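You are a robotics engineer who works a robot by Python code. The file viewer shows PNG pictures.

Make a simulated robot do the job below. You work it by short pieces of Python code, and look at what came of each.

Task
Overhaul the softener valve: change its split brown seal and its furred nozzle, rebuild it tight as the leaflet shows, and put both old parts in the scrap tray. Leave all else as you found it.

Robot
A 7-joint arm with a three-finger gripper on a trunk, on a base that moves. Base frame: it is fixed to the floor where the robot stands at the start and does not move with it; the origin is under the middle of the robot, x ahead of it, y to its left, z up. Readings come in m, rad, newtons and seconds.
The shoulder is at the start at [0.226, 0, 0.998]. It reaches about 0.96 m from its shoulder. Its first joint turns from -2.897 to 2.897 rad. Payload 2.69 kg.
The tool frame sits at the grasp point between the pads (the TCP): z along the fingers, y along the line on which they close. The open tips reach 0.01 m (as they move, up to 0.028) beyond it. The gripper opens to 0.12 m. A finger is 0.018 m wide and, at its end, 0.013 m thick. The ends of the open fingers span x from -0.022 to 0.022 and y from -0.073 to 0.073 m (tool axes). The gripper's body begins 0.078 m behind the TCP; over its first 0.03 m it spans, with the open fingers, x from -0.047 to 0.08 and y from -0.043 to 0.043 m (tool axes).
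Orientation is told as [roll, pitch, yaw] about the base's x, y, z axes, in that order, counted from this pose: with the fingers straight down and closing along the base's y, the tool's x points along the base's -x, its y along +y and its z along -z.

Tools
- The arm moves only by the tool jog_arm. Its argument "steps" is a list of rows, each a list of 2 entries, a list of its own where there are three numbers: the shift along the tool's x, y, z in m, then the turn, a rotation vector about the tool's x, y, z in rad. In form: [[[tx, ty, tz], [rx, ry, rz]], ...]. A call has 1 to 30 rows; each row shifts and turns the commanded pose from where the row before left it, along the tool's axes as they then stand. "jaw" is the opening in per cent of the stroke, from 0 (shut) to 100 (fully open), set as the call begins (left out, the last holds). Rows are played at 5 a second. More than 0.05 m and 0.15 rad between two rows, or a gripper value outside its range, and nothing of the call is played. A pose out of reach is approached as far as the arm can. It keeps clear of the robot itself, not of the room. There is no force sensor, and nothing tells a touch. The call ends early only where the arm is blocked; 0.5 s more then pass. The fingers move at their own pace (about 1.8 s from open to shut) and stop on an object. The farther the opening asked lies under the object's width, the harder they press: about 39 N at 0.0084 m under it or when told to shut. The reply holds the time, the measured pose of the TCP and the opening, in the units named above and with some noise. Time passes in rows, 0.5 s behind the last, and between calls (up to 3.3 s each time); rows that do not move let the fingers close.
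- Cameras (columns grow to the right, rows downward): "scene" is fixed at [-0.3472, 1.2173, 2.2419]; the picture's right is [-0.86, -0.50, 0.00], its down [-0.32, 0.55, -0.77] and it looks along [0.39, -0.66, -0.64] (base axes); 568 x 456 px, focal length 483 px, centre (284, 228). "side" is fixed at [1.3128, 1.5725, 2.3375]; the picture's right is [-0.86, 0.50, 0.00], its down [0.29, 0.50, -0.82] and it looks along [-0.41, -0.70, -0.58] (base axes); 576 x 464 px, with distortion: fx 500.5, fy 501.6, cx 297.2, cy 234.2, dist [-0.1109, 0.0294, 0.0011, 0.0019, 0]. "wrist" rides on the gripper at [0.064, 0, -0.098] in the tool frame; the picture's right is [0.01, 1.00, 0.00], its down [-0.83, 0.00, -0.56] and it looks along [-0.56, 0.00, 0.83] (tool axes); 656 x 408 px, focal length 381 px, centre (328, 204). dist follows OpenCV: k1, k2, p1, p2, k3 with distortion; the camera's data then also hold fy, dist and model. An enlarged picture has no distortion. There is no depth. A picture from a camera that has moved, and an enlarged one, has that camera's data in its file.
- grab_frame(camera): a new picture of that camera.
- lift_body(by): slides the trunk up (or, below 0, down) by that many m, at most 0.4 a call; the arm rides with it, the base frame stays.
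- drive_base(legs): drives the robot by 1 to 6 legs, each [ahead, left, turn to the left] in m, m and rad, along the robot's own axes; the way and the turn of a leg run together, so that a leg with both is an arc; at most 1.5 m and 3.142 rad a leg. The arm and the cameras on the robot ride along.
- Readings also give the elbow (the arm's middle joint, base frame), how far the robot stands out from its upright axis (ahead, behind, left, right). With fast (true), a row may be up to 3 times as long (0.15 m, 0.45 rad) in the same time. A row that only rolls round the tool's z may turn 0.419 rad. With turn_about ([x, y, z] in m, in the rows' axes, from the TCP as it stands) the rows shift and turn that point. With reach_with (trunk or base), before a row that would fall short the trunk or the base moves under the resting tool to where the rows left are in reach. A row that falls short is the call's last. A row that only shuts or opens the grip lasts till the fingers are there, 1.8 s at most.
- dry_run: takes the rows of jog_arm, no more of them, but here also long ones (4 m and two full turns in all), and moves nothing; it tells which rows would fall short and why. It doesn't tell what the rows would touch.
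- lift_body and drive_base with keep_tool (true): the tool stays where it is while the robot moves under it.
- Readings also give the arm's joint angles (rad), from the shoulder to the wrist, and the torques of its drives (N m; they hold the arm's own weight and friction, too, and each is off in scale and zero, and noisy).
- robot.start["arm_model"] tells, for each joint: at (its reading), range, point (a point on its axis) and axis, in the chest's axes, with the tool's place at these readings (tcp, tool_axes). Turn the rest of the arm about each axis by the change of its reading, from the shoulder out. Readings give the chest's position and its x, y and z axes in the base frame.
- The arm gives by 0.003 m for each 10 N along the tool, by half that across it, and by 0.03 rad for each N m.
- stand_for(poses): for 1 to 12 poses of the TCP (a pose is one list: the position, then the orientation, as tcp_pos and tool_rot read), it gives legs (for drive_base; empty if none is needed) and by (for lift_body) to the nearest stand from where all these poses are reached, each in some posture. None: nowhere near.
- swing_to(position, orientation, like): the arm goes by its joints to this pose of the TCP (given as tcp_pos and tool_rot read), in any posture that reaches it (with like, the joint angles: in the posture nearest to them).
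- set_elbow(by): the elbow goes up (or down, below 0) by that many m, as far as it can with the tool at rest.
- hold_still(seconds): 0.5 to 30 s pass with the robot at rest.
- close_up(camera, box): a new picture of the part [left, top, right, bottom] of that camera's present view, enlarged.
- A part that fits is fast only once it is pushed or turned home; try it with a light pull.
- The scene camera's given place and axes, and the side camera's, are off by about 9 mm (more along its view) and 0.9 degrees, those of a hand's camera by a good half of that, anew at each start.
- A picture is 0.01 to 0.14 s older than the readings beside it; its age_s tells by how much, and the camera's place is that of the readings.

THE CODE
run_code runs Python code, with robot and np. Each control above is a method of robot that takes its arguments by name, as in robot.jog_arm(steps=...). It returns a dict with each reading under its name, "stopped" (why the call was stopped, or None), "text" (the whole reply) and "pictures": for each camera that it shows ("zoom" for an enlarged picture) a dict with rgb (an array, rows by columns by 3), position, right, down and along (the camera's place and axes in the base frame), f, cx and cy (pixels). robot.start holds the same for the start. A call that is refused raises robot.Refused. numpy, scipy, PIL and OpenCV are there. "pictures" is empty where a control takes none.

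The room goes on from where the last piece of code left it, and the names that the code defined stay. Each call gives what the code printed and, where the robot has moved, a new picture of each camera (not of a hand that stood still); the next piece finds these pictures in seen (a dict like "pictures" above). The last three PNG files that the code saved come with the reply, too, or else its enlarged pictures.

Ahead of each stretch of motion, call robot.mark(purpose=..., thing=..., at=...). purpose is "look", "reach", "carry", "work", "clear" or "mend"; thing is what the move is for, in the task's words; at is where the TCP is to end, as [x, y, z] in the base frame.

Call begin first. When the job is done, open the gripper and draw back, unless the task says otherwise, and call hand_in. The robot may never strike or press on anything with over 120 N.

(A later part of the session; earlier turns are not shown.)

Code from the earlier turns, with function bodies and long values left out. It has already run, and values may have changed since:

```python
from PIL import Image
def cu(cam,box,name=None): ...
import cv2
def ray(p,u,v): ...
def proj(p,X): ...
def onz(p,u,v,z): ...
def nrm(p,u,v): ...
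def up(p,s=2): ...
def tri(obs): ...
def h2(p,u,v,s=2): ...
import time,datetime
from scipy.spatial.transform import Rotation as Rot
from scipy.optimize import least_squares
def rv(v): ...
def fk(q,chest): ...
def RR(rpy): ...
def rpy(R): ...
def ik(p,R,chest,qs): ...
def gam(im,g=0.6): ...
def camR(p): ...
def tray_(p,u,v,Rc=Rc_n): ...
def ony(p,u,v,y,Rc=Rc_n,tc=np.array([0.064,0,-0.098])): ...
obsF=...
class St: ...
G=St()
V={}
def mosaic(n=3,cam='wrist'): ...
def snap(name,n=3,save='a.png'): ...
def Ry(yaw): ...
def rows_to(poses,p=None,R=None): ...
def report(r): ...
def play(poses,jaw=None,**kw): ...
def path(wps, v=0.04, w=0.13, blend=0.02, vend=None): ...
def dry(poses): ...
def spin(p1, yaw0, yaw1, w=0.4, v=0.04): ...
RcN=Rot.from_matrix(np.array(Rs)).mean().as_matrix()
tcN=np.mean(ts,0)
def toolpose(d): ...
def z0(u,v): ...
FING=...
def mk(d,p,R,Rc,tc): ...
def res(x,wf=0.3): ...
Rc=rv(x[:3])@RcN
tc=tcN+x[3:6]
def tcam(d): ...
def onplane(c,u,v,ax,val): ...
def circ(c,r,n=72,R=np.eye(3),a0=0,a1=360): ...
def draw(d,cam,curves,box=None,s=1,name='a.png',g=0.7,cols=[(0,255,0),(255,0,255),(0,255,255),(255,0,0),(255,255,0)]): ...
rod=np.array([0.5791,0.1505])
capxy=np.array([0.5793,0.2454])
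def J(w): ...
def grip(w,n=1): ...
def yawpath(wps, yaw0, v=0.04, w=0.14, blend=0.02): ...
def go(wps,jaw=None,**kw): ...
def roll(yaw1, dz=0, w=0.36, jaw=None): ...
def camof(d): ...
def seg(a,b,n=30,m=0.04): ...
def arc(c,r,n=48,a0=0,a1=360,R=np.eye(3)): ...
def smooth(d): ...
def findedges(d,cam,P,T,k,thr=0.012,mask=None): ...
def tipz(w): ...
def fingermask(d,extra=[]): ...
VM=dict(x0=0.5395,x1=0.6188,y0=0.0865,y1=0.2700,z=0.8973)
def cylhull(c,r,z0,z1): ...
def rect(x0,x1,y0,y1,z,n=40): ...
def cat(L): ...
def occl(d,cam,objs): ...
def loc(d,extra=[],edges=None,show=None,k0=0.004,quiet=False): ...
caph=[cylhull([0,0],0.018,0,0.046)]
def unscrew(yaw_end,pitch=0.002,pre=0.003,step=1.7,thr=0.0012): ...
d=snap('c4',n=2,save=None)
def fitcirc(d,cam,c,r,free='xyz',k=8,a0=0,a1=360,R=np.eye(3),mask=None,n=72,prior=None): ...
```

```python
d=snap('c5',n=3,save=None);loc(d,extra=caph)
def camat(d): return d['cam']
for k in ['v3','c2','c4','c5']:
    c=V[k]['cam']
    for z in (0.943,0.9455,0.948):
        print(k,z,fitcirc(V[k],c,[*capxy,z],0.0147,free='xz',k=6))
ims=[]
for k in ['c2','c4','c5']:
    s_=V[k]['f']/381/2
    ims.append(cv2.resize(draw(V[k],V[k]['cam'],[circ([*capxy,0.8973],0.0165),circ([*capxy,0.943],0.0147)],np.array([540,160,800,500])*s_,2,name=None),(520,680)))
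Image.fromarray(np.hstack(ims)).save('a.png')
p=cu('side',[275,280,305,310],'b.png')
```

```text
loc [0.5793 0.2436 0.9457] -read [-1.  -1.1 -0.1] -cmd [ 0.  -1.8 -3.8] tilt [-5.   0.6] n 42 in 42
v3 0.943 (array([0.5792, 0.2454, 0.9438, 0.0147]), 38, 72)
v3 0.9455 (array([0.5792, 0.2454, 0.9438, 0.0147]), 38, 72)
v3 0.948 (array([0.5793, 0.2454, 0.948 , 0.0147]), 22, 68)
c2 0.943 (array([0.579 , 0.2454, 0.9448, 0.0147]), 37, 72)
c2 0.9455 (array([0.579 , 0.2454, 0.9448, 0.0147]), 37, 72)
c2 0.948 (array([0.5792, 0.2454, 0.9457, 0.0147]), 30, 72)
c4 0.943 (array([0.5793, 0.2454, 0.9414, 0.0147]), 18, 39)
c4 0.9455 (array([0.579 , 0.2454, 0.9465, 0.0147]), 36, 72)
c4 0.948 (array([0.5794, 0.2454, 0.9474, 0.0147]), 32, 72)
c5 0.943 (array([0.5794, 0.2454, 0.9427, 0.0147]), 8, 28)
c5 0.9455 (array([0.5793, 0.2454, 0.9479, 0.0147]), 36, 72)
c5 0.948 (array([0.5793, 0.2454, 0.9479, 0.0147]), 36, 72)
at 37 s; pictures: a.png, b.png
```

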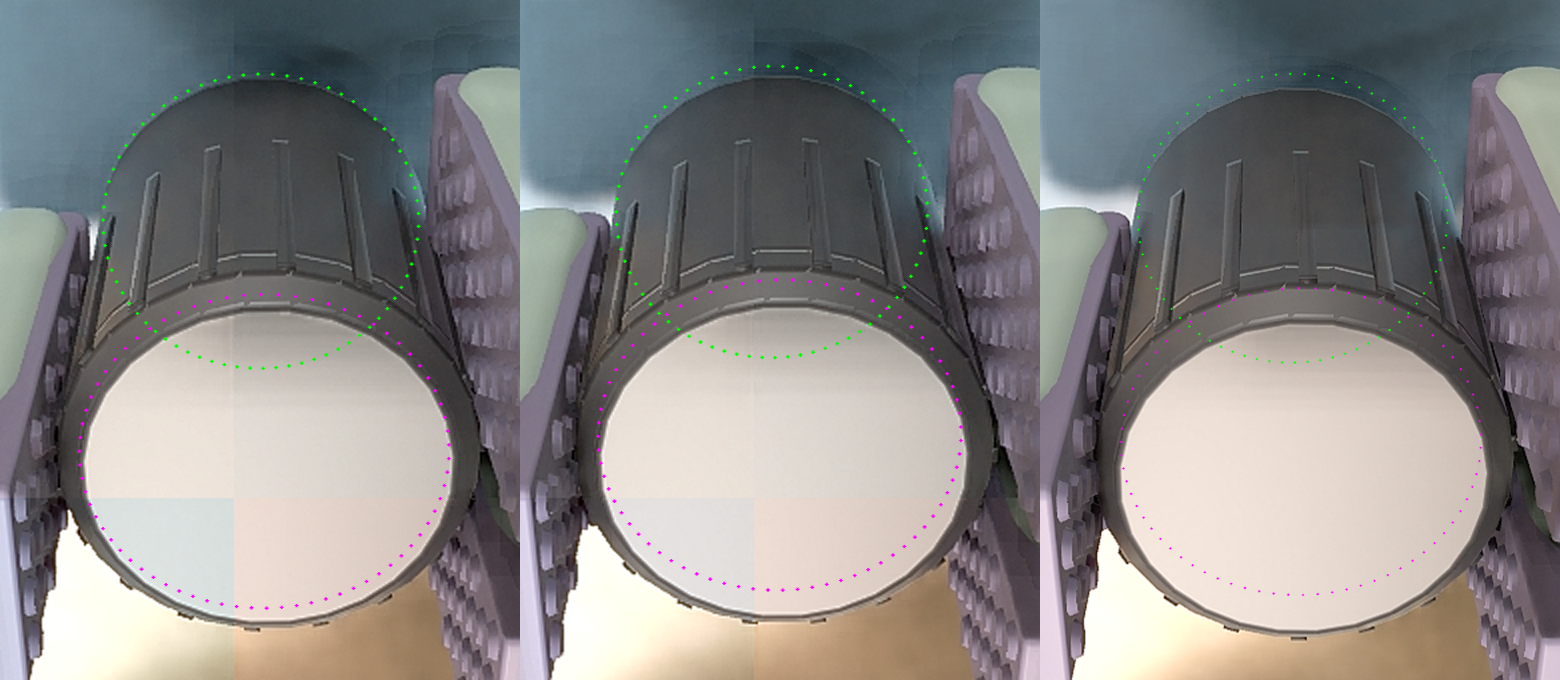

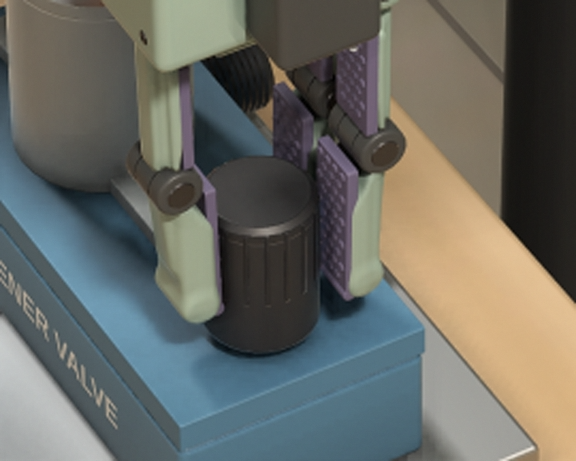

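```python
r=go([([*capxy,0.9465],G.yaw)],jaw=0.046)
r=roll(-3.9,w=0.41)
r=grip(0.02)
print(unscrew(1.55,pre=0.004,step=1.82))
```

```text
t 38.1 tcp [0.5791, 0.2471, 0.9468] rot [0.004, 0.0, 1.555] w 0.0461 err [-0.2  1.7  0.3] [0.    0.004 0.005]  
   q [0.419, 1.696, -1.096, 2.416, -1.121, 1.777, -2.615] tq [-0.25, 12.65, 6.29, -3.02, -0.12, -0.02, 0.0]
t 41.5 tcp [0.5803, 0.2453, 0.9471] rot [-0.003, -0.001, 2.38] w 0.0461 err [ 1.  -0.1  0.6] [ 0.003 -0.001 -0.003]  
   q [0.553, 1.96, -1.164, 2.423, -1.021, 1.524, 2.704] tq [0.08, 11.21, 6.12, -3.75, 0.0, -0.13, -0.16]
t 42.5 tcp [0.58, 0.2452, 0.9476] rot [-0.002, 0.0, 2.385] w 0.0321 err [ 0.7 -0.2  1.1] [ 0.001 -0.001  0.002]  
   q [0.552, 1.96, -1.168, 2.417, -1.021, 1.525, 2.697] tq [0.09, 11.43, 5.56, -3.1, 0.47, 0.77, -0.09]
t 44.2 tcp [0.5793, 0.2462, 0.9477] rot [0.004, 0.002, -2.078] w 0.0321 err [ 0.   0.8 -3.4] [-0.    -0.004  0.002]  
   q [0.456, 1.778, -1.107, 2.416, -1.089, 1.71, 0.983] tq [0.46, 13.55, 8.63, -3.79, 0.55, 0.86, -0.08]
t 46.0 tcp [0.5797, 0.2455, 0.9527] rot [-0.002, -0.006, -0.261] w 0.0321 err [0.4 0.1 1. ] [-0.003 -0.005 -0.001]  
   q [0.457, 1.782, -1.108, 2.417, -1.084, 1.709, -0.834] tq [-0.75, 12.75, 6.15, -3.45, -0.15, -0.08, -0.01]
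free
at 46 s; pictures: scene, wrist, side
```

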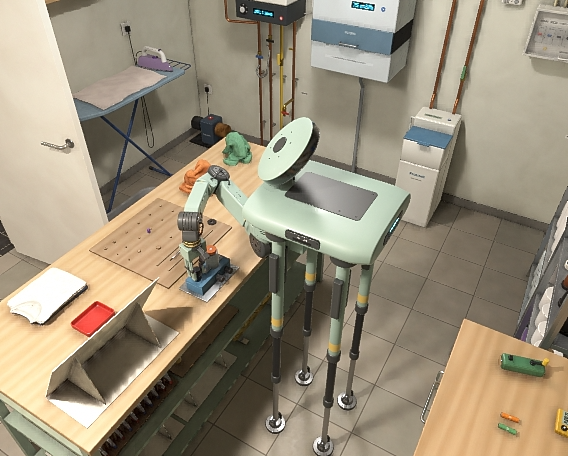

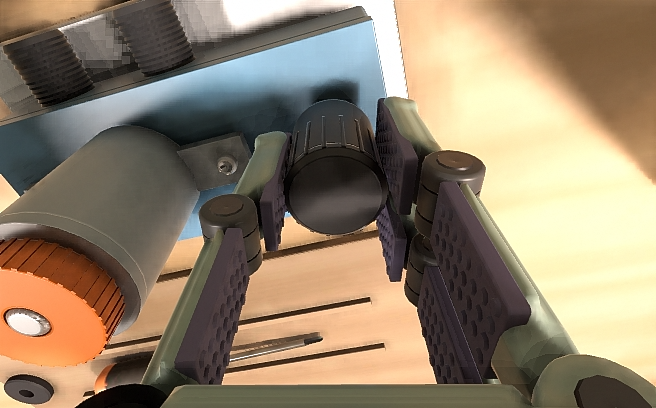

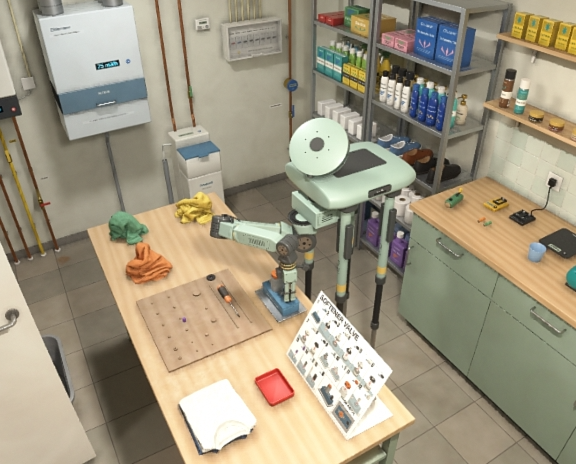

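```python
robot.mark(purpose='carry',thing='black nozzle cap to its peg on the board',at=[0.875,0.143,0.89])
r=go([([*capxy,1.01],-0.26,0.02)])
d=snap('c6',n=3,save=None);loc(d,extra=caph)
draw(d,d['cam'],[],[700,0,1300,600],1.5,name='a.png')
r=go([([0.66,0.225,1.015],-0.2),([0.85,0.15,0.96],0),([0.8748,0.1434,0.935],0)])
d=snap('c7',n=3,save='b.png');camof(d)
```

```text
t 47.2 tcp [0.5792, 0.2469, 1.0096] rot [0.0, -0.006, -0.263] w 0.0321 err [-0.1  1.5 -0.4] [-0.002 -0.006 -0.003]  
   q [0.442, 1.85, -0.979, 2.316, -0.958, 1.784, -0.85] tq [0.02, 12.59, 6.2, -3.96, -0.01, -0.06, -0.08]
loc [0.5769 0.2463 1.0087] -read [-2.3 -0.6 -0.9] -cmd [-2.4  0.9 -1.3] tilt [ 5.8 -1.4] n 104 in 97
t 49.9 tcp [0.8759, 0.1426, 0.934] rot [-0.003, -0.001, 0.003] w 0.0321 err [ 1.1 -0.8 -1. ] [-0.003 -0.001  0.003]  
   q [0.684, 1.756, -1.367, 1.731, -1.354, 1.742, -2.056] tq [-0.45, 19.07, 9.12, -0.97, 0.03, -0.15, 0.0]
at 50 s; pictures: scene, wrist, side, a.png, b.png
```

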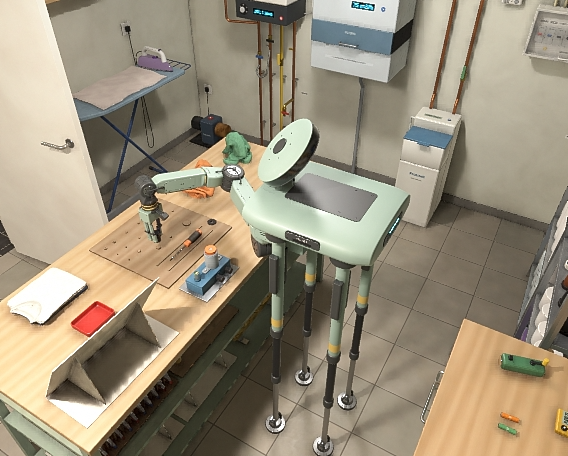

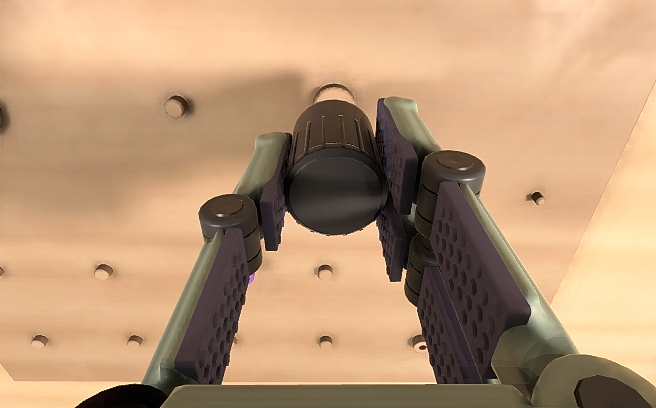

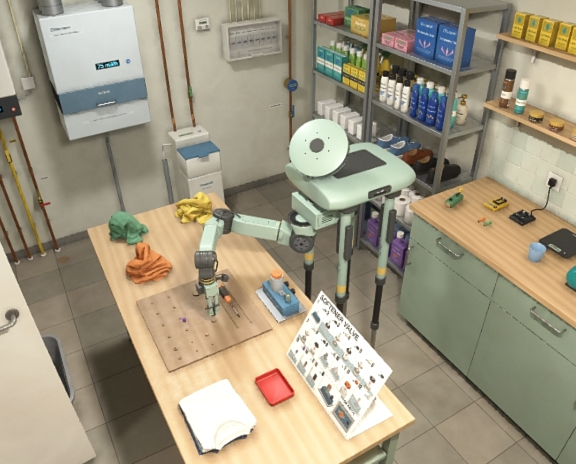

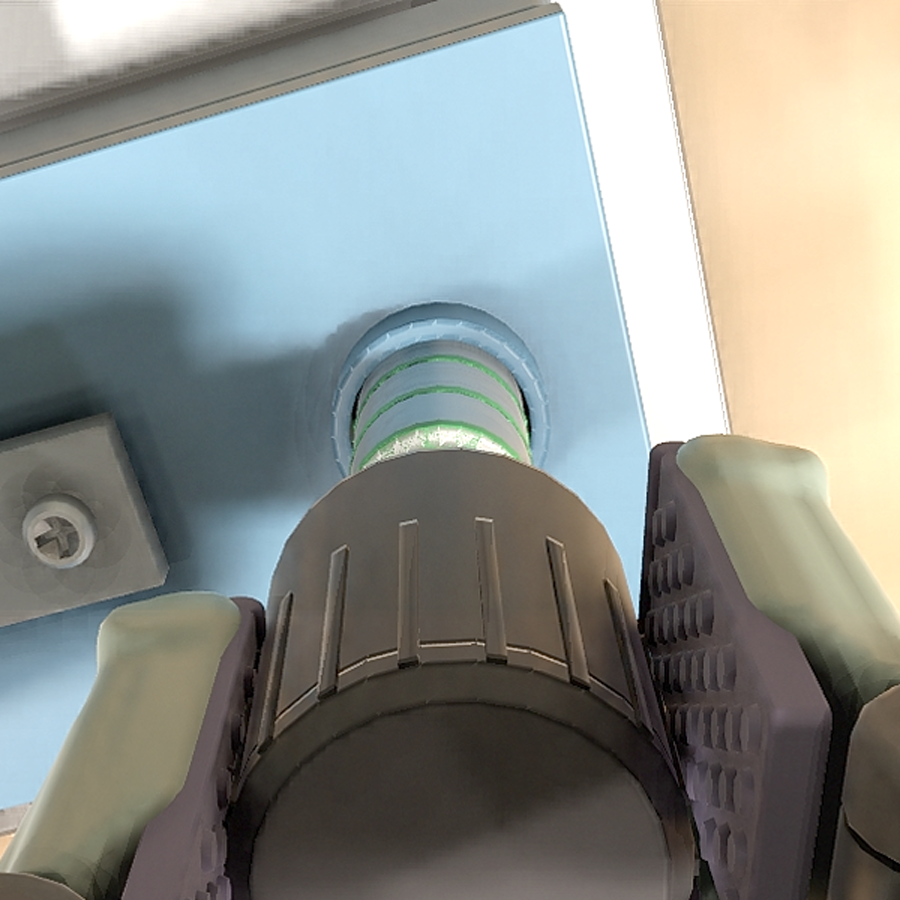

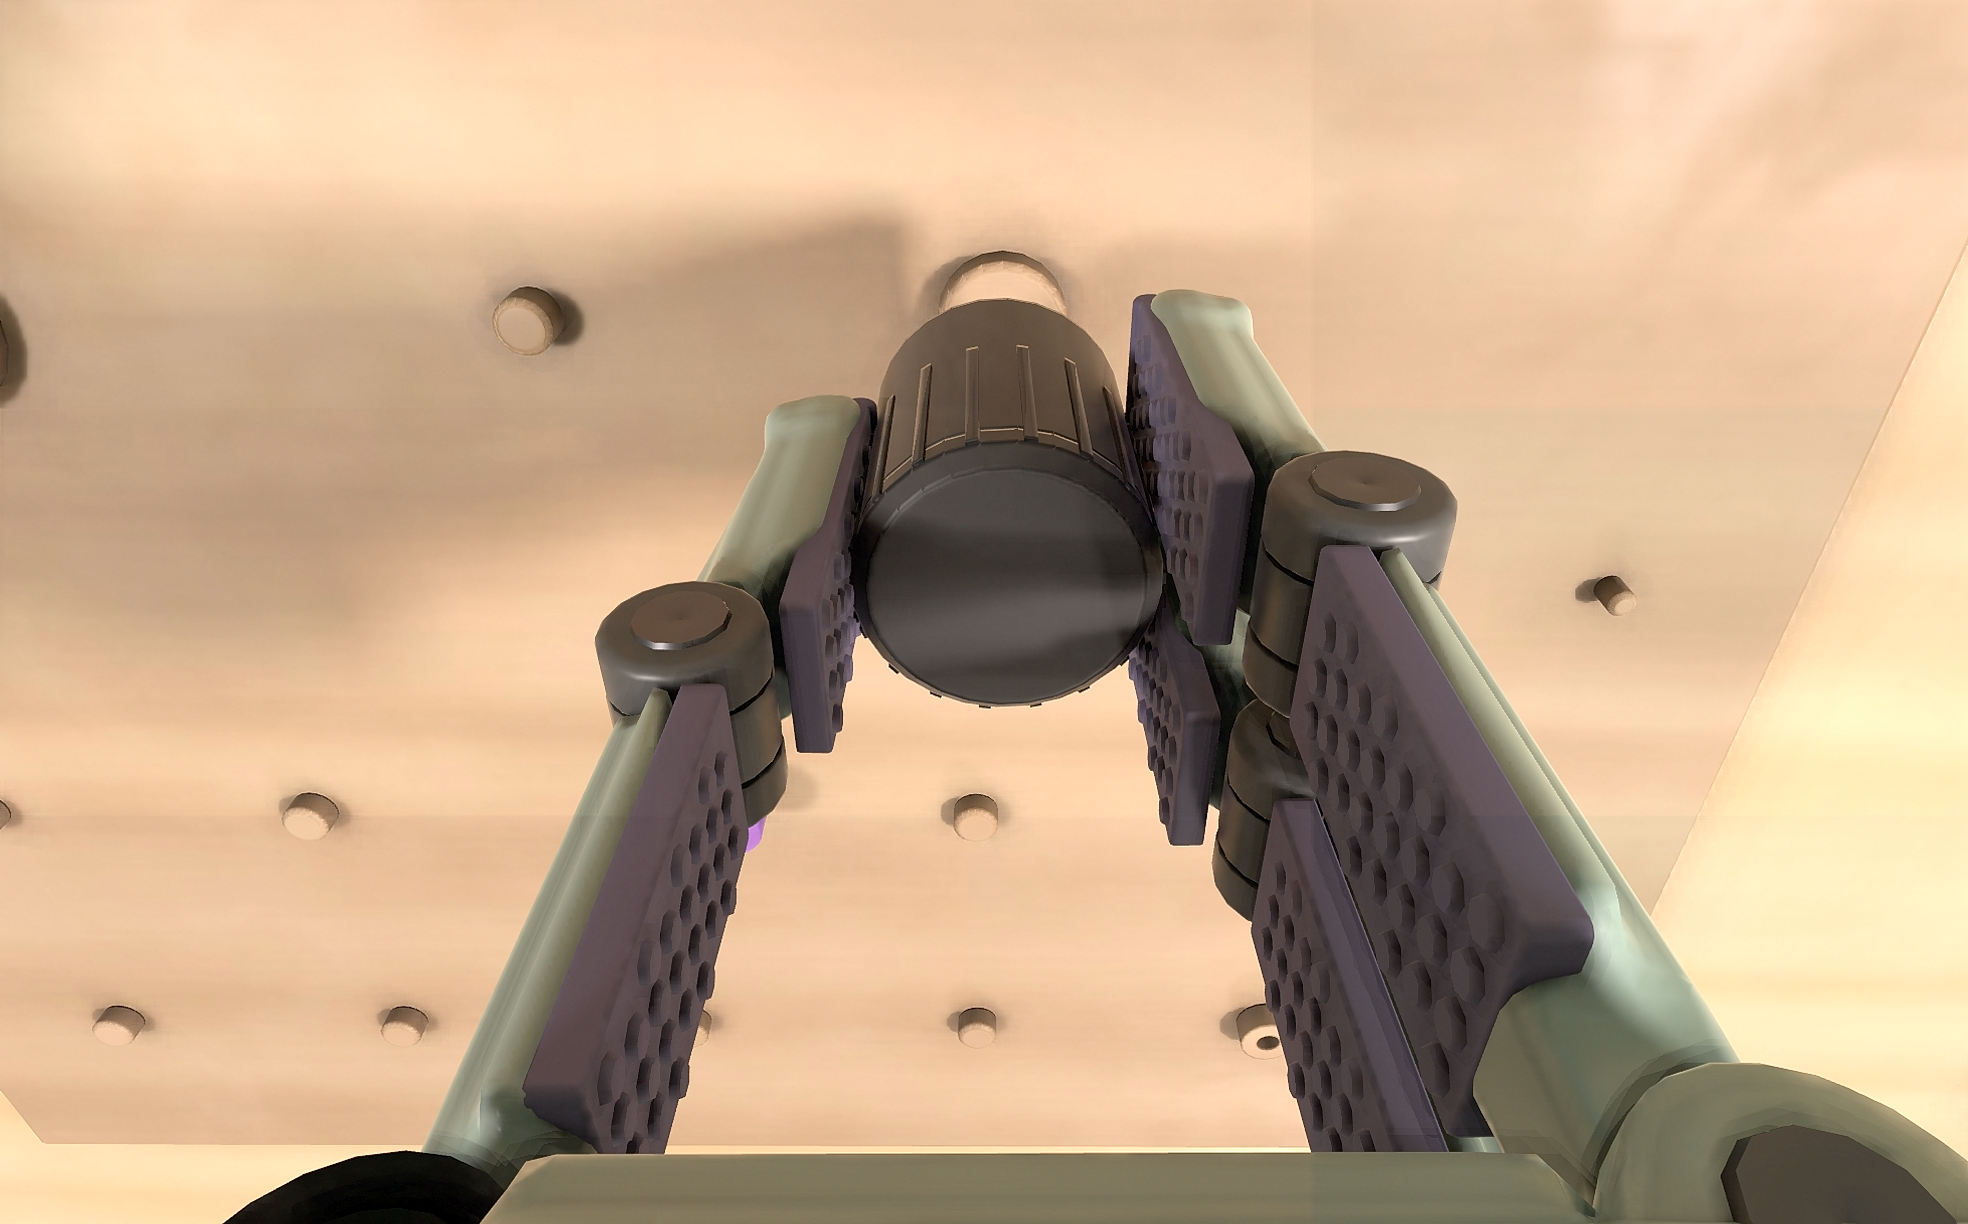

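```python
c=V['c7']['cam'];c2=V['v2']['cam'];print(V['c7']['tp'][0])
pg={'nut':((516,870),(523,326)),'pin1':((985,957),(1621,602)),'q0':((417,1038),(None)),'q1':((571,1038),None),'q3':((726,1037),(976,821)),'qa':((417,1038),(307,820)),'p3':((744,1128),(977,1031)),'pa':((456,1128),(403,1029)),'post':((888,1134),(1267,1042))}
for k,(a,b) in pg.items():
    if b: print(k,*tri([(c2,a[0]+.5,a[1]+.5),(c,b[0]+.5,b[1]+.5)]))
print(fitcirc(V['c7'],c,[0.8748,0.1434,0.8445],0.011,free='xyr',a0=115,a1=245,k=10))
print(fitcirc(V['v2'],c2,[0.8748,0.1434,0.851],0.0105,free='xyr',k=4))
print(onplane(c,1003,251,2,0.8445),onplane(c,939,300,2,0.849),onplane(c,1067,300,2,0.849))
draw(V['v2'],c2,[circ([0.8748,0.1434,0.851],0.0105)],[480,820,1040,1160],2.5)
```

```text
[0.8763 0.1415 0.9333]
nut [0.8808 0.0591 0.8434] [0.0004 0.0004]
pin1 [0.9336 0.2629 0.848 ] [0.0013 0.0013]
q3 [0.9976 0.1363 0.843 ] [0.0011 0.0011]
qa [ 0.9985 -0.017   0.8425] [0.0011 0.0011]
p3 [1.0714 0.1365 0.8447] [0.0012 0.0012]
pa [ 1.0843 -0.0221  0.8357] [0.0009 0.0009]
post [1.0692 0.2122 0.8495] [0.0011 0.0011]
(array([0.8785, 0.142 , 0.8445, 0.0111]), 71, 72)
(array([0.8755, 0.1427, 0.851 , 0.0109]), 59, 72)
[0.8675 0.1422 0.8445] [0.8743 0.1316 0.849 ] [0.8743 0.1529 0.849 ]
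at 50 s; pictures: a.png
```

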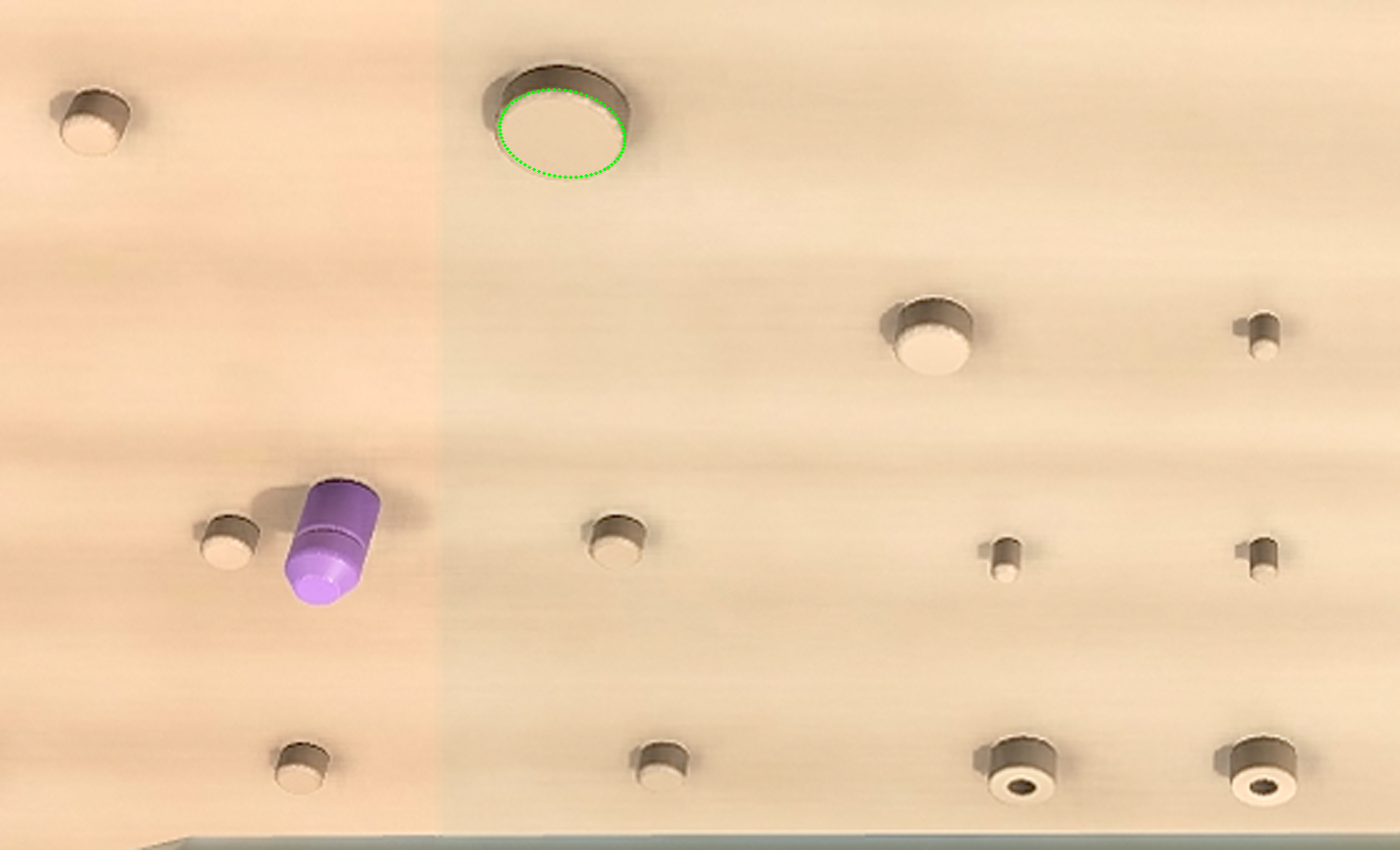

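```python
M=dict(x0=0.5393,x1=0.6191,y0=0.0862,y1=0.2702,z=0.8973,ex0=0.5682,ex1=0.5899,ey1=0.2056,ez=0.9035,bx0=0.6875,by1=0.3025,bx1=1.135,by0=-0.150,bz=0.8425,pz=0.8485,rail_y=0.2327,rail1=0.7460,rail2=0.8065,railz=0.8490)
PEG=dict(cap=(0.8785,0.142,'rc'),nut=(0.8775,0.0615,'rn'),scr=(0.9325,0.202,'rs'),pin1=(0.9325,0.2625,'rp'),pin2=(0.9975,0.2625,'rp'),pin3=(0.9975,0.212,'rp'),q3=(0.990,0.137,'rn'),q2=(0.990,0.062,'rn'),q1=(0.990,-0.013,'rn'),p4=(1.065,0.137,'rn'),p3=(1.065,0.062,'rn'),p2=(1.065,-0.013,'rn'))
M.update(rc=0.011,rn=0.005,rs=0.0072,rp=0.0028)
for k,(a,b,r_) in PEG.items(): M[k+'x']=a;M[k+'y']=b
def pegarc(M,k,cam,n=14):
    # the foot of a peg on the side that faces the camera
    c=np.array([M[k+'x'],M[k+'y'],M['bz']]);a=np.degrees(np.arctan2(*(cam['position']-c)[[1,0]]));a=round(a)
    return c,a
def model(M,name,angs):
    L=rect(M['x0'],M['x1'],M['y0'],M['y1'],M['z'])
    L+=[seg([M['ex0'],0.18,M['ez']],[M['ex0'],M['ey1'],M['ez']],10),seg([M['ex1'],0.18,M['ez']],[M['ex1'],M['ey1'],M['ez']],10),seg([M['ex0'],M['ey1'],M['ez']],[M['ex1'],M['ey1'],M['ez']],10)]
    for k in PEG:
        if k in angs: L.append(arc([M[k+'x'],M[k+'y'],M['bz']],M[PEG[k][2]],10,angs[k]-60,angs[k]+60))
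    return cat(L)
# initial peg feet from view v2 and c7
def footfit(d,cam,k,kk=8):
    c,a=pegarc(M,k,cam);return fitcirc(d,cam,c,M[PEG[k][2]],free='xy',k=kk,a0=a-70,a1=a+70,n=24)
fv={'cap':(703,846),'nut':(518,855),'scr':(853,938),'pin1':(985,944),'pin2':(985,1034),'pin3':(883,1034),'q3':(728,1025),'q2':(574,1025),'q1':(420,1025),'p4':(745,1116),'p3':(602,1116),'p2':(458,1116)}
fc={'cap':(1003,251),'nut':(532,286),'pin1':(1607,575),'q3':(975,793),'qx':(314,792),'p4':(977,1007),'p2':(408,1006)}
for k,uv in fv.items(): print(k,onplane(c2,*uv,2,0.8425), onplane(c,*fc[k],2,0.8425) if k in fc else '')
print(onplane(c,*fc['qx'],2,0.8425))
```

```text
cap [0.8674 0.142  0.8425] [0.8681 0.1423 0.8425]
nut [0.8726 0.062  0.8425] [0.874  0.0614 0.8425]
scr [0.9255 0.2023 0.8425] 
pin1 [0.9296 0.2623 0.8425] [0.9321 0.263  0.8425]
pin2 [0.9948 0.2623 0.8425] 
pin3 [0.9947 0.2125 0.8425] 
q3 [0.9876 0.1378 0.8425] [0.9905 0.1369 0.8425]
q2 [0.9875 0.0632 0.8425] 
q1 [ 0.9874 -0.0114  0.8425] 
p4 [1.0622 0.1374 0.8425] [1.0663 0.137  0.8425]
p3 [1.0621 0.063  0.8425] 
p2 [ 1.0619 -0.0119  0.8425] [ 1.0664 -0.0137  0.8425]
[ 0.9905 -0.014   0.8425]
at 50 s; pictures: none, as the robot has not moved
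```

```python
for k,uv in fv.items():
    p=onplane(c2,*uv,2,0.8425);dv=p[:2]-c2['position'][:2];p[:2]+=dv/np.linalg.norm(dv)*M[PEG[k][2]];M[k+'x'],M[k+'y']=p[:2]
V['v0']['occ']=V['v1']['occ']=V['v2']['occ']=V['v3']['occ']=V['v4']['occ']=list(G.occ)
for k in ['c1','c2','c4','c5','c6','c7']: V[k]['occ']=list(G.occ);V[k]['extra']=caph
# start c7 from the pegs
def f(x): 
    cam=mk(V['c7'],V['c7']['tp'][0]+x[:3],rv(x[3:])@V['c7']['tp'][1],Rc,tc);o=[]
    for k,uv in fc.items():
        k='q1' if k=='qx' else k;p=onplane(cam,*uv,2,0.8425);dv=p[:2]-cam['position'][:2];p[:2]+=dv/np.linalg.norm(dv)*M[PEG[k][2]];o+=list((p[:2]-[M[k+'x'],M[k+'y']])/0.0003)
    return np.r_[o,x[:3]/0.002,x[3:]/0.003]
s=least_squares(f,np.zeros(6));print(s.x,s.fun.round(1))
V['c7']['tp']=(V['c7']['tp'][0]+s.x[:3],rv(s.x[3:])@V['c7']['tp'][1])
def gBA(views,free,iters=(5,3,2),he=True):
    global Rc,tc,M
    for kk in iters:
        data=[]
        for k in views:
            d=V[k];cam=mk(d,*d['tp'],Rc,tc);angs={p:pegarc(M,p,cam)[1] for p in PEG if p not in d.get('skip',())}
            P,T=model(M,k,angs);sc_=d['f']/381
            q,n,ok=findedges(d,cam,P,T,int(np.ceil(kk*sc_/3*1.5)),mask=fingermask(d,d.get('extra',[]))|occl(d,cam,d['occ']))
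            R1=RR(d['read']['tool_rot']);p1=np.array(d['read']['tcp_pos']);R2=camR(d)@RcN.T;p2=d['position']-R2@tcN
            data.append((d,angs,q,n,ok,sc_,p1,R1,p2,R2))
        def unpack(x):
            m=dict(M);m.update({k:M[k]+x[6+i] for i,k in enumerate(free)});return rv(x[:3])@Rc,tc+x[3:6],m,x[6+len(free):].reshape(-1,6)
        def f(x):
            R_,t_,m,E=unpack(x);o=[x[6:6+len(free)]/0.01,x[:6]/(0.02 if he else 1e-6)]
            for (d,angs,q,n,ok,sc_,p1,R1,p2,R2),e in zip(data,E):
                p=d['tp'][0]+e[:3];R=rv(e[3:])@d['tp'][1];P,_=model(m,0,angs)
                r=((proj(mk(d,p,R,R_,t_),P[ok])-q[ok])*n[ok]).sum(1)/(0.15*sc_)
                o+=[np.sign(r)*np.sqrt(2*np.log1p(r*r/2))*0.6,(p-p1)/0.0008,(p-p2)/0.0012,Rot.from_matrix(R@R1.T).as_rotvec()/0.002,Rot.from_matrix(R@R2.T).as_rotvec()/0.002]
            for (a,b,c_),F,u,v in FING:
                if c_==0: o.append((proj(mk(F,np.zeros(3),np.eye(3),R_,t_),[a,b,0.0113])-np.array([u+.5,v+.5])/2)*0.25)
            return np.concatenate(o)
        s=least_squares(f,np.zeros(6+len(free)+6*len(views)),x_scale=1e-3,max_nfev=12)
        Rc,tc,M,E=unpack(s.x)
        for k,e in zip(views,E):
            d=V[k];d['tp']=(d['tp'][0]+e[:3],rv(e[3:])@d['tp'][1]);d['cam']=mk(d,*d['tp'],Rc,tc)
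    for (d,angs,q,n,ok,sc_,p1,R1,p2,R2),k in zip(data,views):
        r=((proj(d['cam'],model(M,0,angs)[0][ok])-q[ok])*n[ok]).sum(1)/sc_
        print(k,ok.sum(),'med',np.median(abs(r)).round(2),'-read',np.round((d['tp'][0]-p1)*1e3,1),np.round(Rot.from_matrix(d['tp'][1]@R1.T).as_rotvec()*1e3,1),'-cam',np.round((d['tp'][0]-p2)*1e3,1),np.round(Rot.from_matrix(d['tp'][1]@R2.T).as_rotvec()*1e3,1))
    print(tc,Rot.from_matrix(Rc@RcN.T).as_rotvec());print({k:round(float(M[k]),4) for k in free})
V['v0']['skip']=V['v1']['skip']=V['v3']['skip']=V['v4']['skip']=list(PEG)
for k in ['c1','c2','c4','c5','c6']: V[k]['skip']=list(PEG)
V['c7']['skip']=['scr','pin2','pin3','q2','p3']
free=[k for k in M if k not in('bx0','by1','bx1','by0','pz','rail_y','rail1','rail2','railz')]
t0=time.time();gBA(['v0','v1','v2','v3','v4','c1','c2','c4','c5','c6','c7'],free);print(time.time()-t0)
```

```text
[ 0.0003 -0.0018 -0.0045  0.004  -0.0047  0.0042] [ 2.2  9.8 -1.  -4.8 -1.6 -3.   0.3 -1.9 -0.8 -2.2  0.5  0.3  0.3  2.   0.2 -0.9 -2.3  1.3 -1.6  1.4]
v0 49 med 0.03 -read [ 0.3  0.2 -0.1] [ 0.7  0.3 -0.1] -cam [-0.3  0.6 -0.2] [-0.2  0.   0.2]
v1 165 med 0.03 -read [ 0.6 -0.4 -0.3] [ 1.1 -1.1 -0.9] -cam [-0.1  0.2  0.7] [-0.3 -0.  -1.6]
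v2 201 med 0.03 -read [0.2 0.2 0.4] [-1.9  0.5 -0. ] -cam [ 0.1 -0.2 -0. ] [-0.8  0.   0.3]
v3 150 med 0.06 -read [0.8 0.1 0.2] [ 0.3 -0.1  0.2] -cam [ 0.1 -1.2 -0.4] [-1.2 -1.2 -1.7]
v4 105 med 0.04 -read [ 0.   0.3 -0.4] [ 0.   0.5 -2.3] -cam [-0.2  0.2 -0.2] [-0.3 -0.7 -0.3]
c1 59 med 0.04 -read [0.9 0.  0.8] [-0.1  0.8  0.1] -cam [0.1 0.3 1.4] [-0.3 -1.  -1.2]
c2 39 med 0.06 -read [ 1.  -0.  -0.7] [ 0.  -0.3 -1.1] -cam [-1.7  0.6 -0.2] [ 0.5 -0.2 -0.7]
c4 39 med 0.04 -read [ 0.4 -0.4  0.1] [0.7 1.  0.5] -cam [-1.   0.7 -0.1] [-0.8 -0.5 -1.1]
c5 40 med 0.07 -read [-0.5 -0.2  0. ] [0.5 1.4 2.4] -cam [-1.8  0.  -0.6] [-0.8 -0.   2.1]
c6 103 med 0.04 -read [-1.4 -0.9 -0.2] [-0.2  0.3  4.5] -cam [-1.3  0.1 -0.6] [-1.2  1.3  2.3]
c7 55 med 0.02 -read [ 0.5 -0.3 -0.3] [ 0.1  0.1 -0.4] -cam [-0.3  1.8  1.2] [-0.  -0.4 -1. ]
[ 0.0658 -0.0021 -0.1031] [-0.0012  0.0006  0.0077]
{'x0': 0.5396, 'x1': 0.6193, 'y0': 0.0856, 'y1': 0.2703, 'z': 0.8966, 'ex0': 0.5685, 'ex1': 0.5904, 'ey1': 0.2053, 'ez': 0.9025, 'bz': 0.846, 'rc': 0.0133, 'rn': 0.005, 'rs': 0.0068, 'rp': 0.0023, 'capx': 0.8792, 'capy': 0.1409, 'nutx': 0.8768, 'nuty': 0.063, 'scrx': 0.9319, 'scry': 0.2031, 'pin1x': 0.9317, 'pin1y': 0.2631, 'pin2x': 0.9968, 'pin2y': 0.2631, 'pin3x': 0.9966, 'pin3y': 0.2131, 'q3x': 0.992, 'q3y': 0.138, 'q2x': 0.9919, 'q2y': 0.0629, 'q1x': 0.9917, 'q1y': -0.0118, 'p4x': 1.0671, 'p4y': 0.138, 'p3x': 1.0668, 'p3y': 0.0613, 'p2x': 1.0664, 'p2y': -0.0141}
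64.4424831867218
at 50 s; pictures: none, as the robot has not moved
```

```python
for k in ['v2','c7']:
    cam=V[k]['cam'];a=pegarc(M,'cap',cam)[1];print(fitcirc(V[k],cam,[0.877,0.143,M['bz']],0.011,free='xy',k=5,a0=a-60,a1=a+60,n=24))
print('cap in hand',fitcirc(V['c7'],tcam(V['c7']),[0,0,0.0],0.0142,free='xy',k=8),fitcirc(V['c7'],tcam(V['c7']),[0,0,0.0455],0.0165,free='xy',k=8,a0=-60,a1=60))
for k in ['v1','v2','v3','v4']:
    print(k,fitcirc(V[k],V[k]['cam'],[*capxy,0.9425],0.0147,free='xy',k=4))
for p,u,v,y in obsF[:2]+obsF[4:8]: print(onplane(tcam(p),u/2-.25,v/2-.25,1,y))
M.update(capx=0.877,capy=0.143,rc=0.011,p3y=0.063,p2y=-0.012)
VM.update({k:M[k] for k in VM})
G.edges=lambda: rect(**VM)+[seg([M['ex0'],0.18,M['ez']],[M['ex0'],M['ey1'],M['ez']],10),seg([M['ex1'],0.18,M['ez']],[M['ex1'],M['ey1'],M['ez']],10),seg([M['ex0'],M['ey1'],M['ez']],[M['ex1'],M['ey1'],M['ez']],10)]
def toolpose(d):
    R1=RR(d['read']['tool_rot']);p1=np.array(d['read']['tcp_pos'])
    R2=camR(d)@RcN.T;p2=d['position']-R2@tcN
    return 0.65*p1+0.35*p2,Rot.from_matrix(np.array([R1,R2])).mean().as_matrix()
r=go([([0.8765,0.1435,0.8915],0,0.015)])
d=snap('c8',n=2,save=None);camof(d)
draw(d,d['cam'],[circ([0.877,0.143,M['bz']],0.0165)],[400,100,950,550],2)
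```

```text
(array([0.8769, 0.143 , 0.846 , 0.011 ]), 24, 24)
(array([0.8769, 0.143 , 0.846 , 0.011 ]), 24, 24)
cap in hand (array([-0.0003, -0.0005,  0.    ,  0.0142]), 17, 43) (array([-0.    ,  0.0001,  0.0455,  0.0165]), 61, 72)
v1 (array([0.58  , 0.2455, 0.9425, 0.0147]), 48, 72)
v2 (array([0.5794, 0.2453, 0.9425, 0.0147]), 63, 72)
v3 (array([0.5794, 0.2453, 0.9425, 0.0147]), 64, 72)
v4 (array([0.5795, 0.2454, 0.9425, 0.0147]), 61, 72)
[ 0.0091 -0.06    0.0117]
[-0.0092 -0.06    0.0113]
[0.0221 0.06   0.0115]
[0.0042 0.06   0.0108]
[-0.0037  0.06    0.0111]
[-0.0218  0.06    0.0108]
t 51.2 tcp [0.8743, 0.1434, 0.8934] rot [-0.003, -0.001, 0.003] w 0.0321 err [-2.2 -0.1  1.9] [-0.003 -0.001  0.003]  
   q [0.691, 1.703, -1.426, 1.772, -1.412, 1.688, -2.042] tq [-0.02, 18.11, 8.85, -0.91, -0.07, -0.08, -0.12]
at 51 s; pictures: scene, wrist, side, a.png
```

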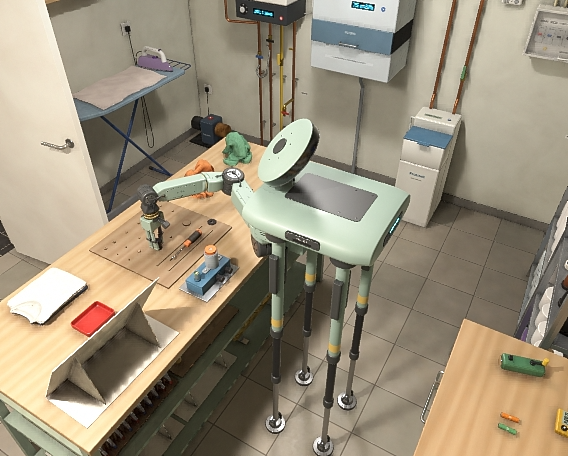

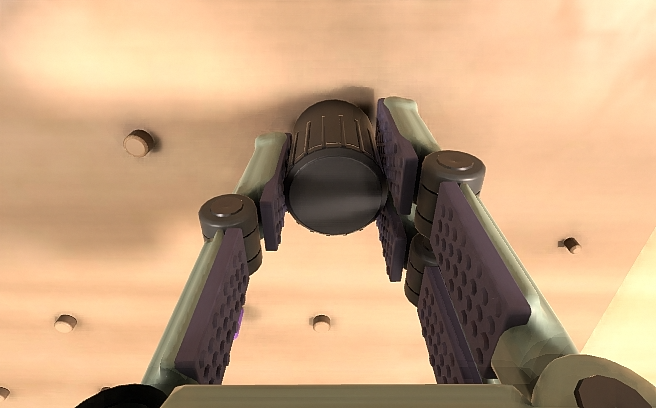

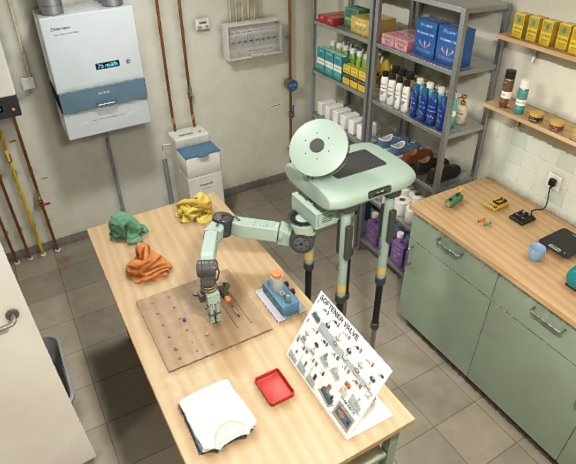

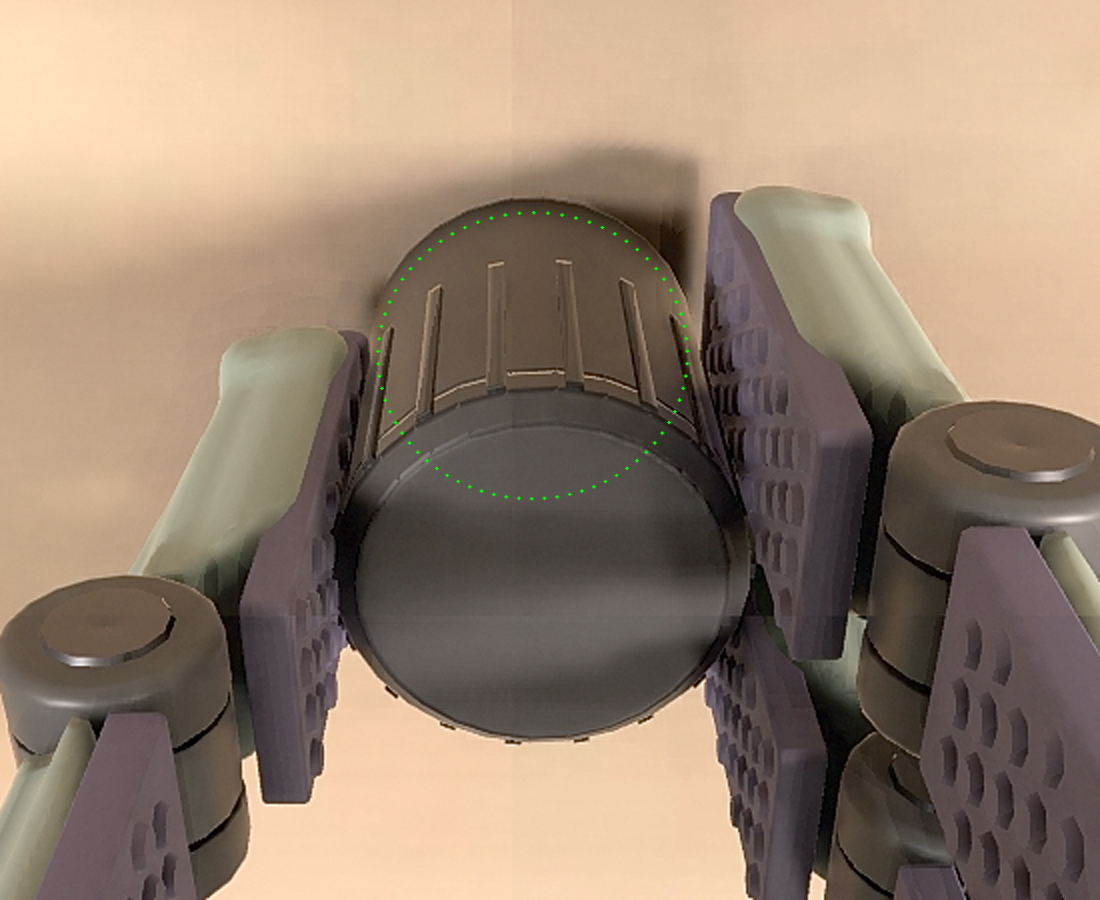

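```python
capxy=np.array([0.5794,0.2453])
r=go([([0.878,0.1432,0.8895],0)])
robot.mark(purpose='clear',thing='black nozzle cap',at=[0.877,0.143,0.95])
r=grip(0.046)
robot.mark(purpose='reach',thing='screen over the nozzle',at=[*capxy,0.948])
r=go([([0.877,0.143,0.945],0),([0.80,0.19,1.0],0),([0.62,0.2453,1.01],0),([*capxy,0.99],0)])
G.occ=[cylhull(rod,0.028,0.897,0.984),cylhull(capxy,0.014,0.897,0.94)]
d=snap('s1',n=3,save=None);loc(d)
draw(d,d['cam'],[],[650,100,1350,700],1.5,name='a.png');
```

```text
t 51.6 tcp [0.8763, 0.1438, 0.8929] rot [-0.002, 0.001, 0.003] w 0.0321 err [-1.7  0.6  3.4] [-0.002  0.001  0.003]  
   q [0.688, 1.702, -1.428, 1.765, -1.412, 1.688, -2.046] tq [-0.83, 16.65, 7.3, -0.83, -0.37, -0.55, -0.09]
t 52.4 tcp [0.8789, 0.1443, 0.8891] rot [-0.002, 0.001, 0.003] w 0.0459 err [ 0.9  1.1 -0.4] [-0.002  0.001  0.003]  
   q [0.688, 1.7, -1.431, 1.763, -1.417, 1.684, -2.049] tq [-0.25, 19.53, 9.13, -0.21, -0.13, -0.17, -0.03]
t 55.1 tcp [0.5792, 0.2457, 0.9927] rot [-0.002, -0.003, 0.003] w 0.0459 err [-0.2  0.4  2.7] [-0.002 -0.003  0.003]  
   q [0.524, 1.951, -1.044, 2.34, -0.935, 1.649, -1.196] tq [-0.05, 11.27, 6.58, -4.65, 0.03, -0.06, -0.1]
loc [0.5784 0.2456 0.9922] -read [-0.8 -0.1 -0.5] -cmd [-1.   0.3  2.2] tilt [ 2.2 -2.2] n 140 in 131
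at 55 s; pictures: scene, wrist, side, a.png
```

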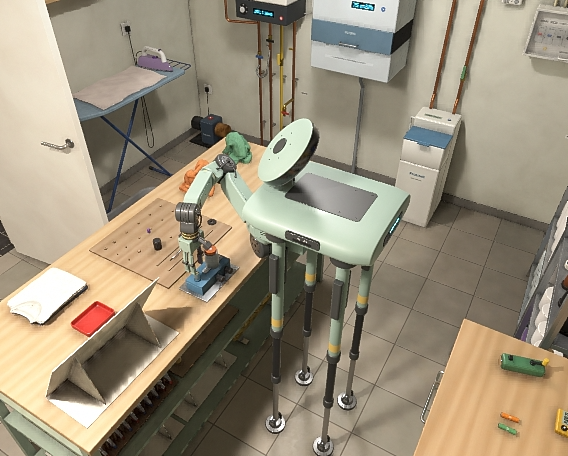

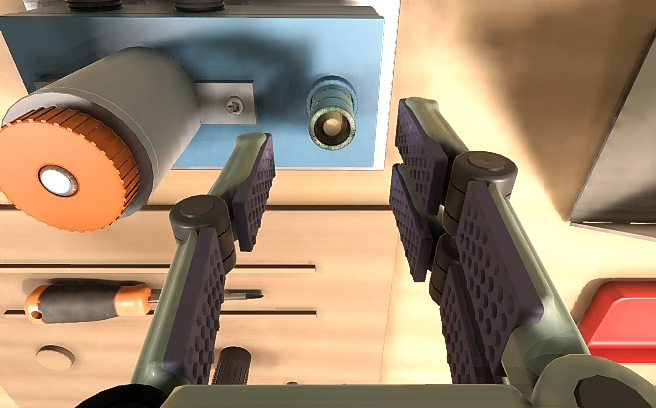

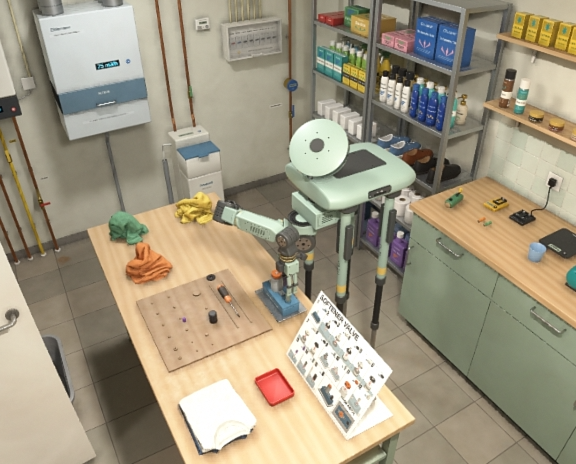

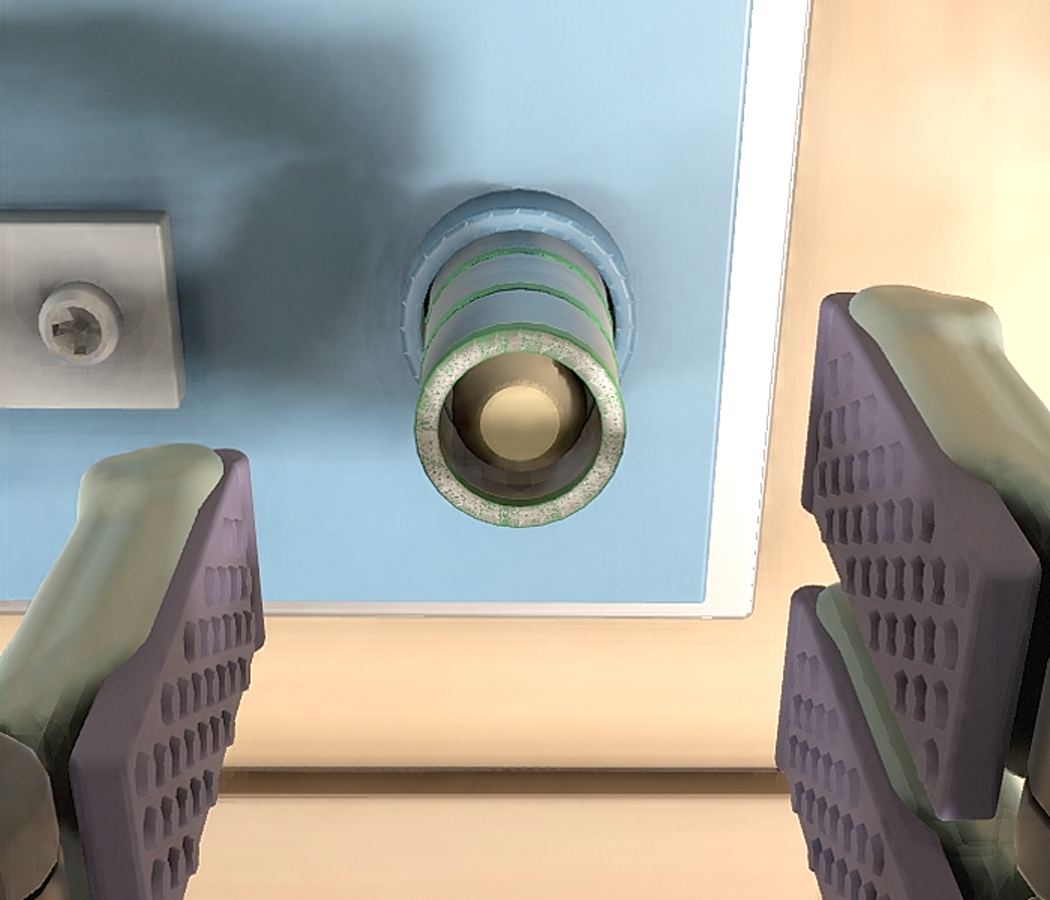

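```python
c=d['cam']
def px(u,v,box,s): return (box[0]+u/s,box[1]+v/s)
def axisz(c,u,v,xy):
    # height at which a ray passes the vertical axis at xy
    dd=ray(c,u,v);t=((np.array(xy)-c['position'][:2])@dd[:2])/(dd[:2]@dd[:2]);return c['position']+t*dd
B=[650,100]
print('screen top',axisz(c,*px(520,427,B,1.5),capxy),'noz top',axisz(c,*px(520,423,B,1.5),capxy))
print(fitcirc(d,c,[*capxy,0.9375],0.0103,free='yzr',k=5),fitcirc(d,c,[*capxy,0.9375],0.008,free='yzr',k=4))
print('collar',fitcirc(d,c,[*capxy,M['z']],0.0137,free='xyr',k=5,a0=110,a1=250))
def pick(xy,z,yaw,w,lift,v=0.02):
    go([([xy[0],xy[1],z],yaw,v)]);grip(w)
r=go([([*capxy,0.9455],0,0.015)],jaw=0.034)
r=grip(0.015)
d=snap('s2',n=3,save=None);loc(d,extra=[cylhull([0,0],0.011,0.005,0.05)])
robot.mark(purpose='carry',thing='screen to its peg on the board',at=[0.932,0.203,0.896])
r=go([([*capxy,1.005],0,0.015)])
d=snap('s3',n=3,save=None);loc(d,extra=[cylhull([0,0],0.011,0.005,0.05)])
Image.fromarray(np.hstack([draw(V[k],V[k]['cam'],[],[750,100,1250,700],1.4,name=None) for k in('s2','s3')])).save('a.png')
```

```text
screen top [0.5794 0.2453 0.9339] noz top [0.5794 0.2453 0.9328]
(array([0.5794, 0.2452, 0.9354, 0.0104]), 65, 72) (array([0.5794, 0.2453, 0.9351, 0.0082]), 68, 72)
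collar (array([0.5797, 0.2453, 0.8966, 0.0135]), 68, 72)
t 56.3 tcp [0.5811, 0.2445, 0.9462] rot [-0.003, -0.001, 0.003] w 0.0341 err [ 1.7 -0.8  0.7] [-0.003 -0.001  0.003]  
   q [0.522, 1.909, -1.152, 2.416, -1.038, 1.58, -1.173] tq [-0.22, 11.39, 6.48, -3.55, -0.06, -0.19, -0.11]
t 57.1 tcp [0.5801, 0.2451, 0.9488] rot [-0.003, -0.001, 0.003] w 0.0196 err [ 0.7 -0.2  3.3] [-0.003 -0.001  0.003]  
   q [0.522, 1.909, -1.148, 2.416, -1.035, 1.581, -1.173] tq [-0.56, 11.78, 6.05, -3.38, -0.09, -0.2, -0.07]
loc [0.5787 0.2446 0.9479] -read [-1.4 -0.5 -0.9] -cmd [-0.7 -0.7  2.4] tilt [ 0.9 -3.8] n 80 in 79
t 58.5 tcp [0.5796, 0.2468, 1.0065] rot [-0.003, -0.001, 0.005] w 0.0196 err [0.2 1.5 1.5] [-0.003 -0.001  0.005]  
   q [0.52, 1.958, -1.011, 2.313, -0.909, 1.681, -1.199] tq [-0.16, 11.96, 6.06, -4.65, -0.03, -0.08, -0.03]
loc [0.5786 0.2454 1.0071] -read [-1.  -1.4  0.6] -cmd [-0.8  0.1  2.1] tilt [ 1.2 -2.6] n 118 in 107
at 59 s; pictures: scene, wrist, side, a.png
```

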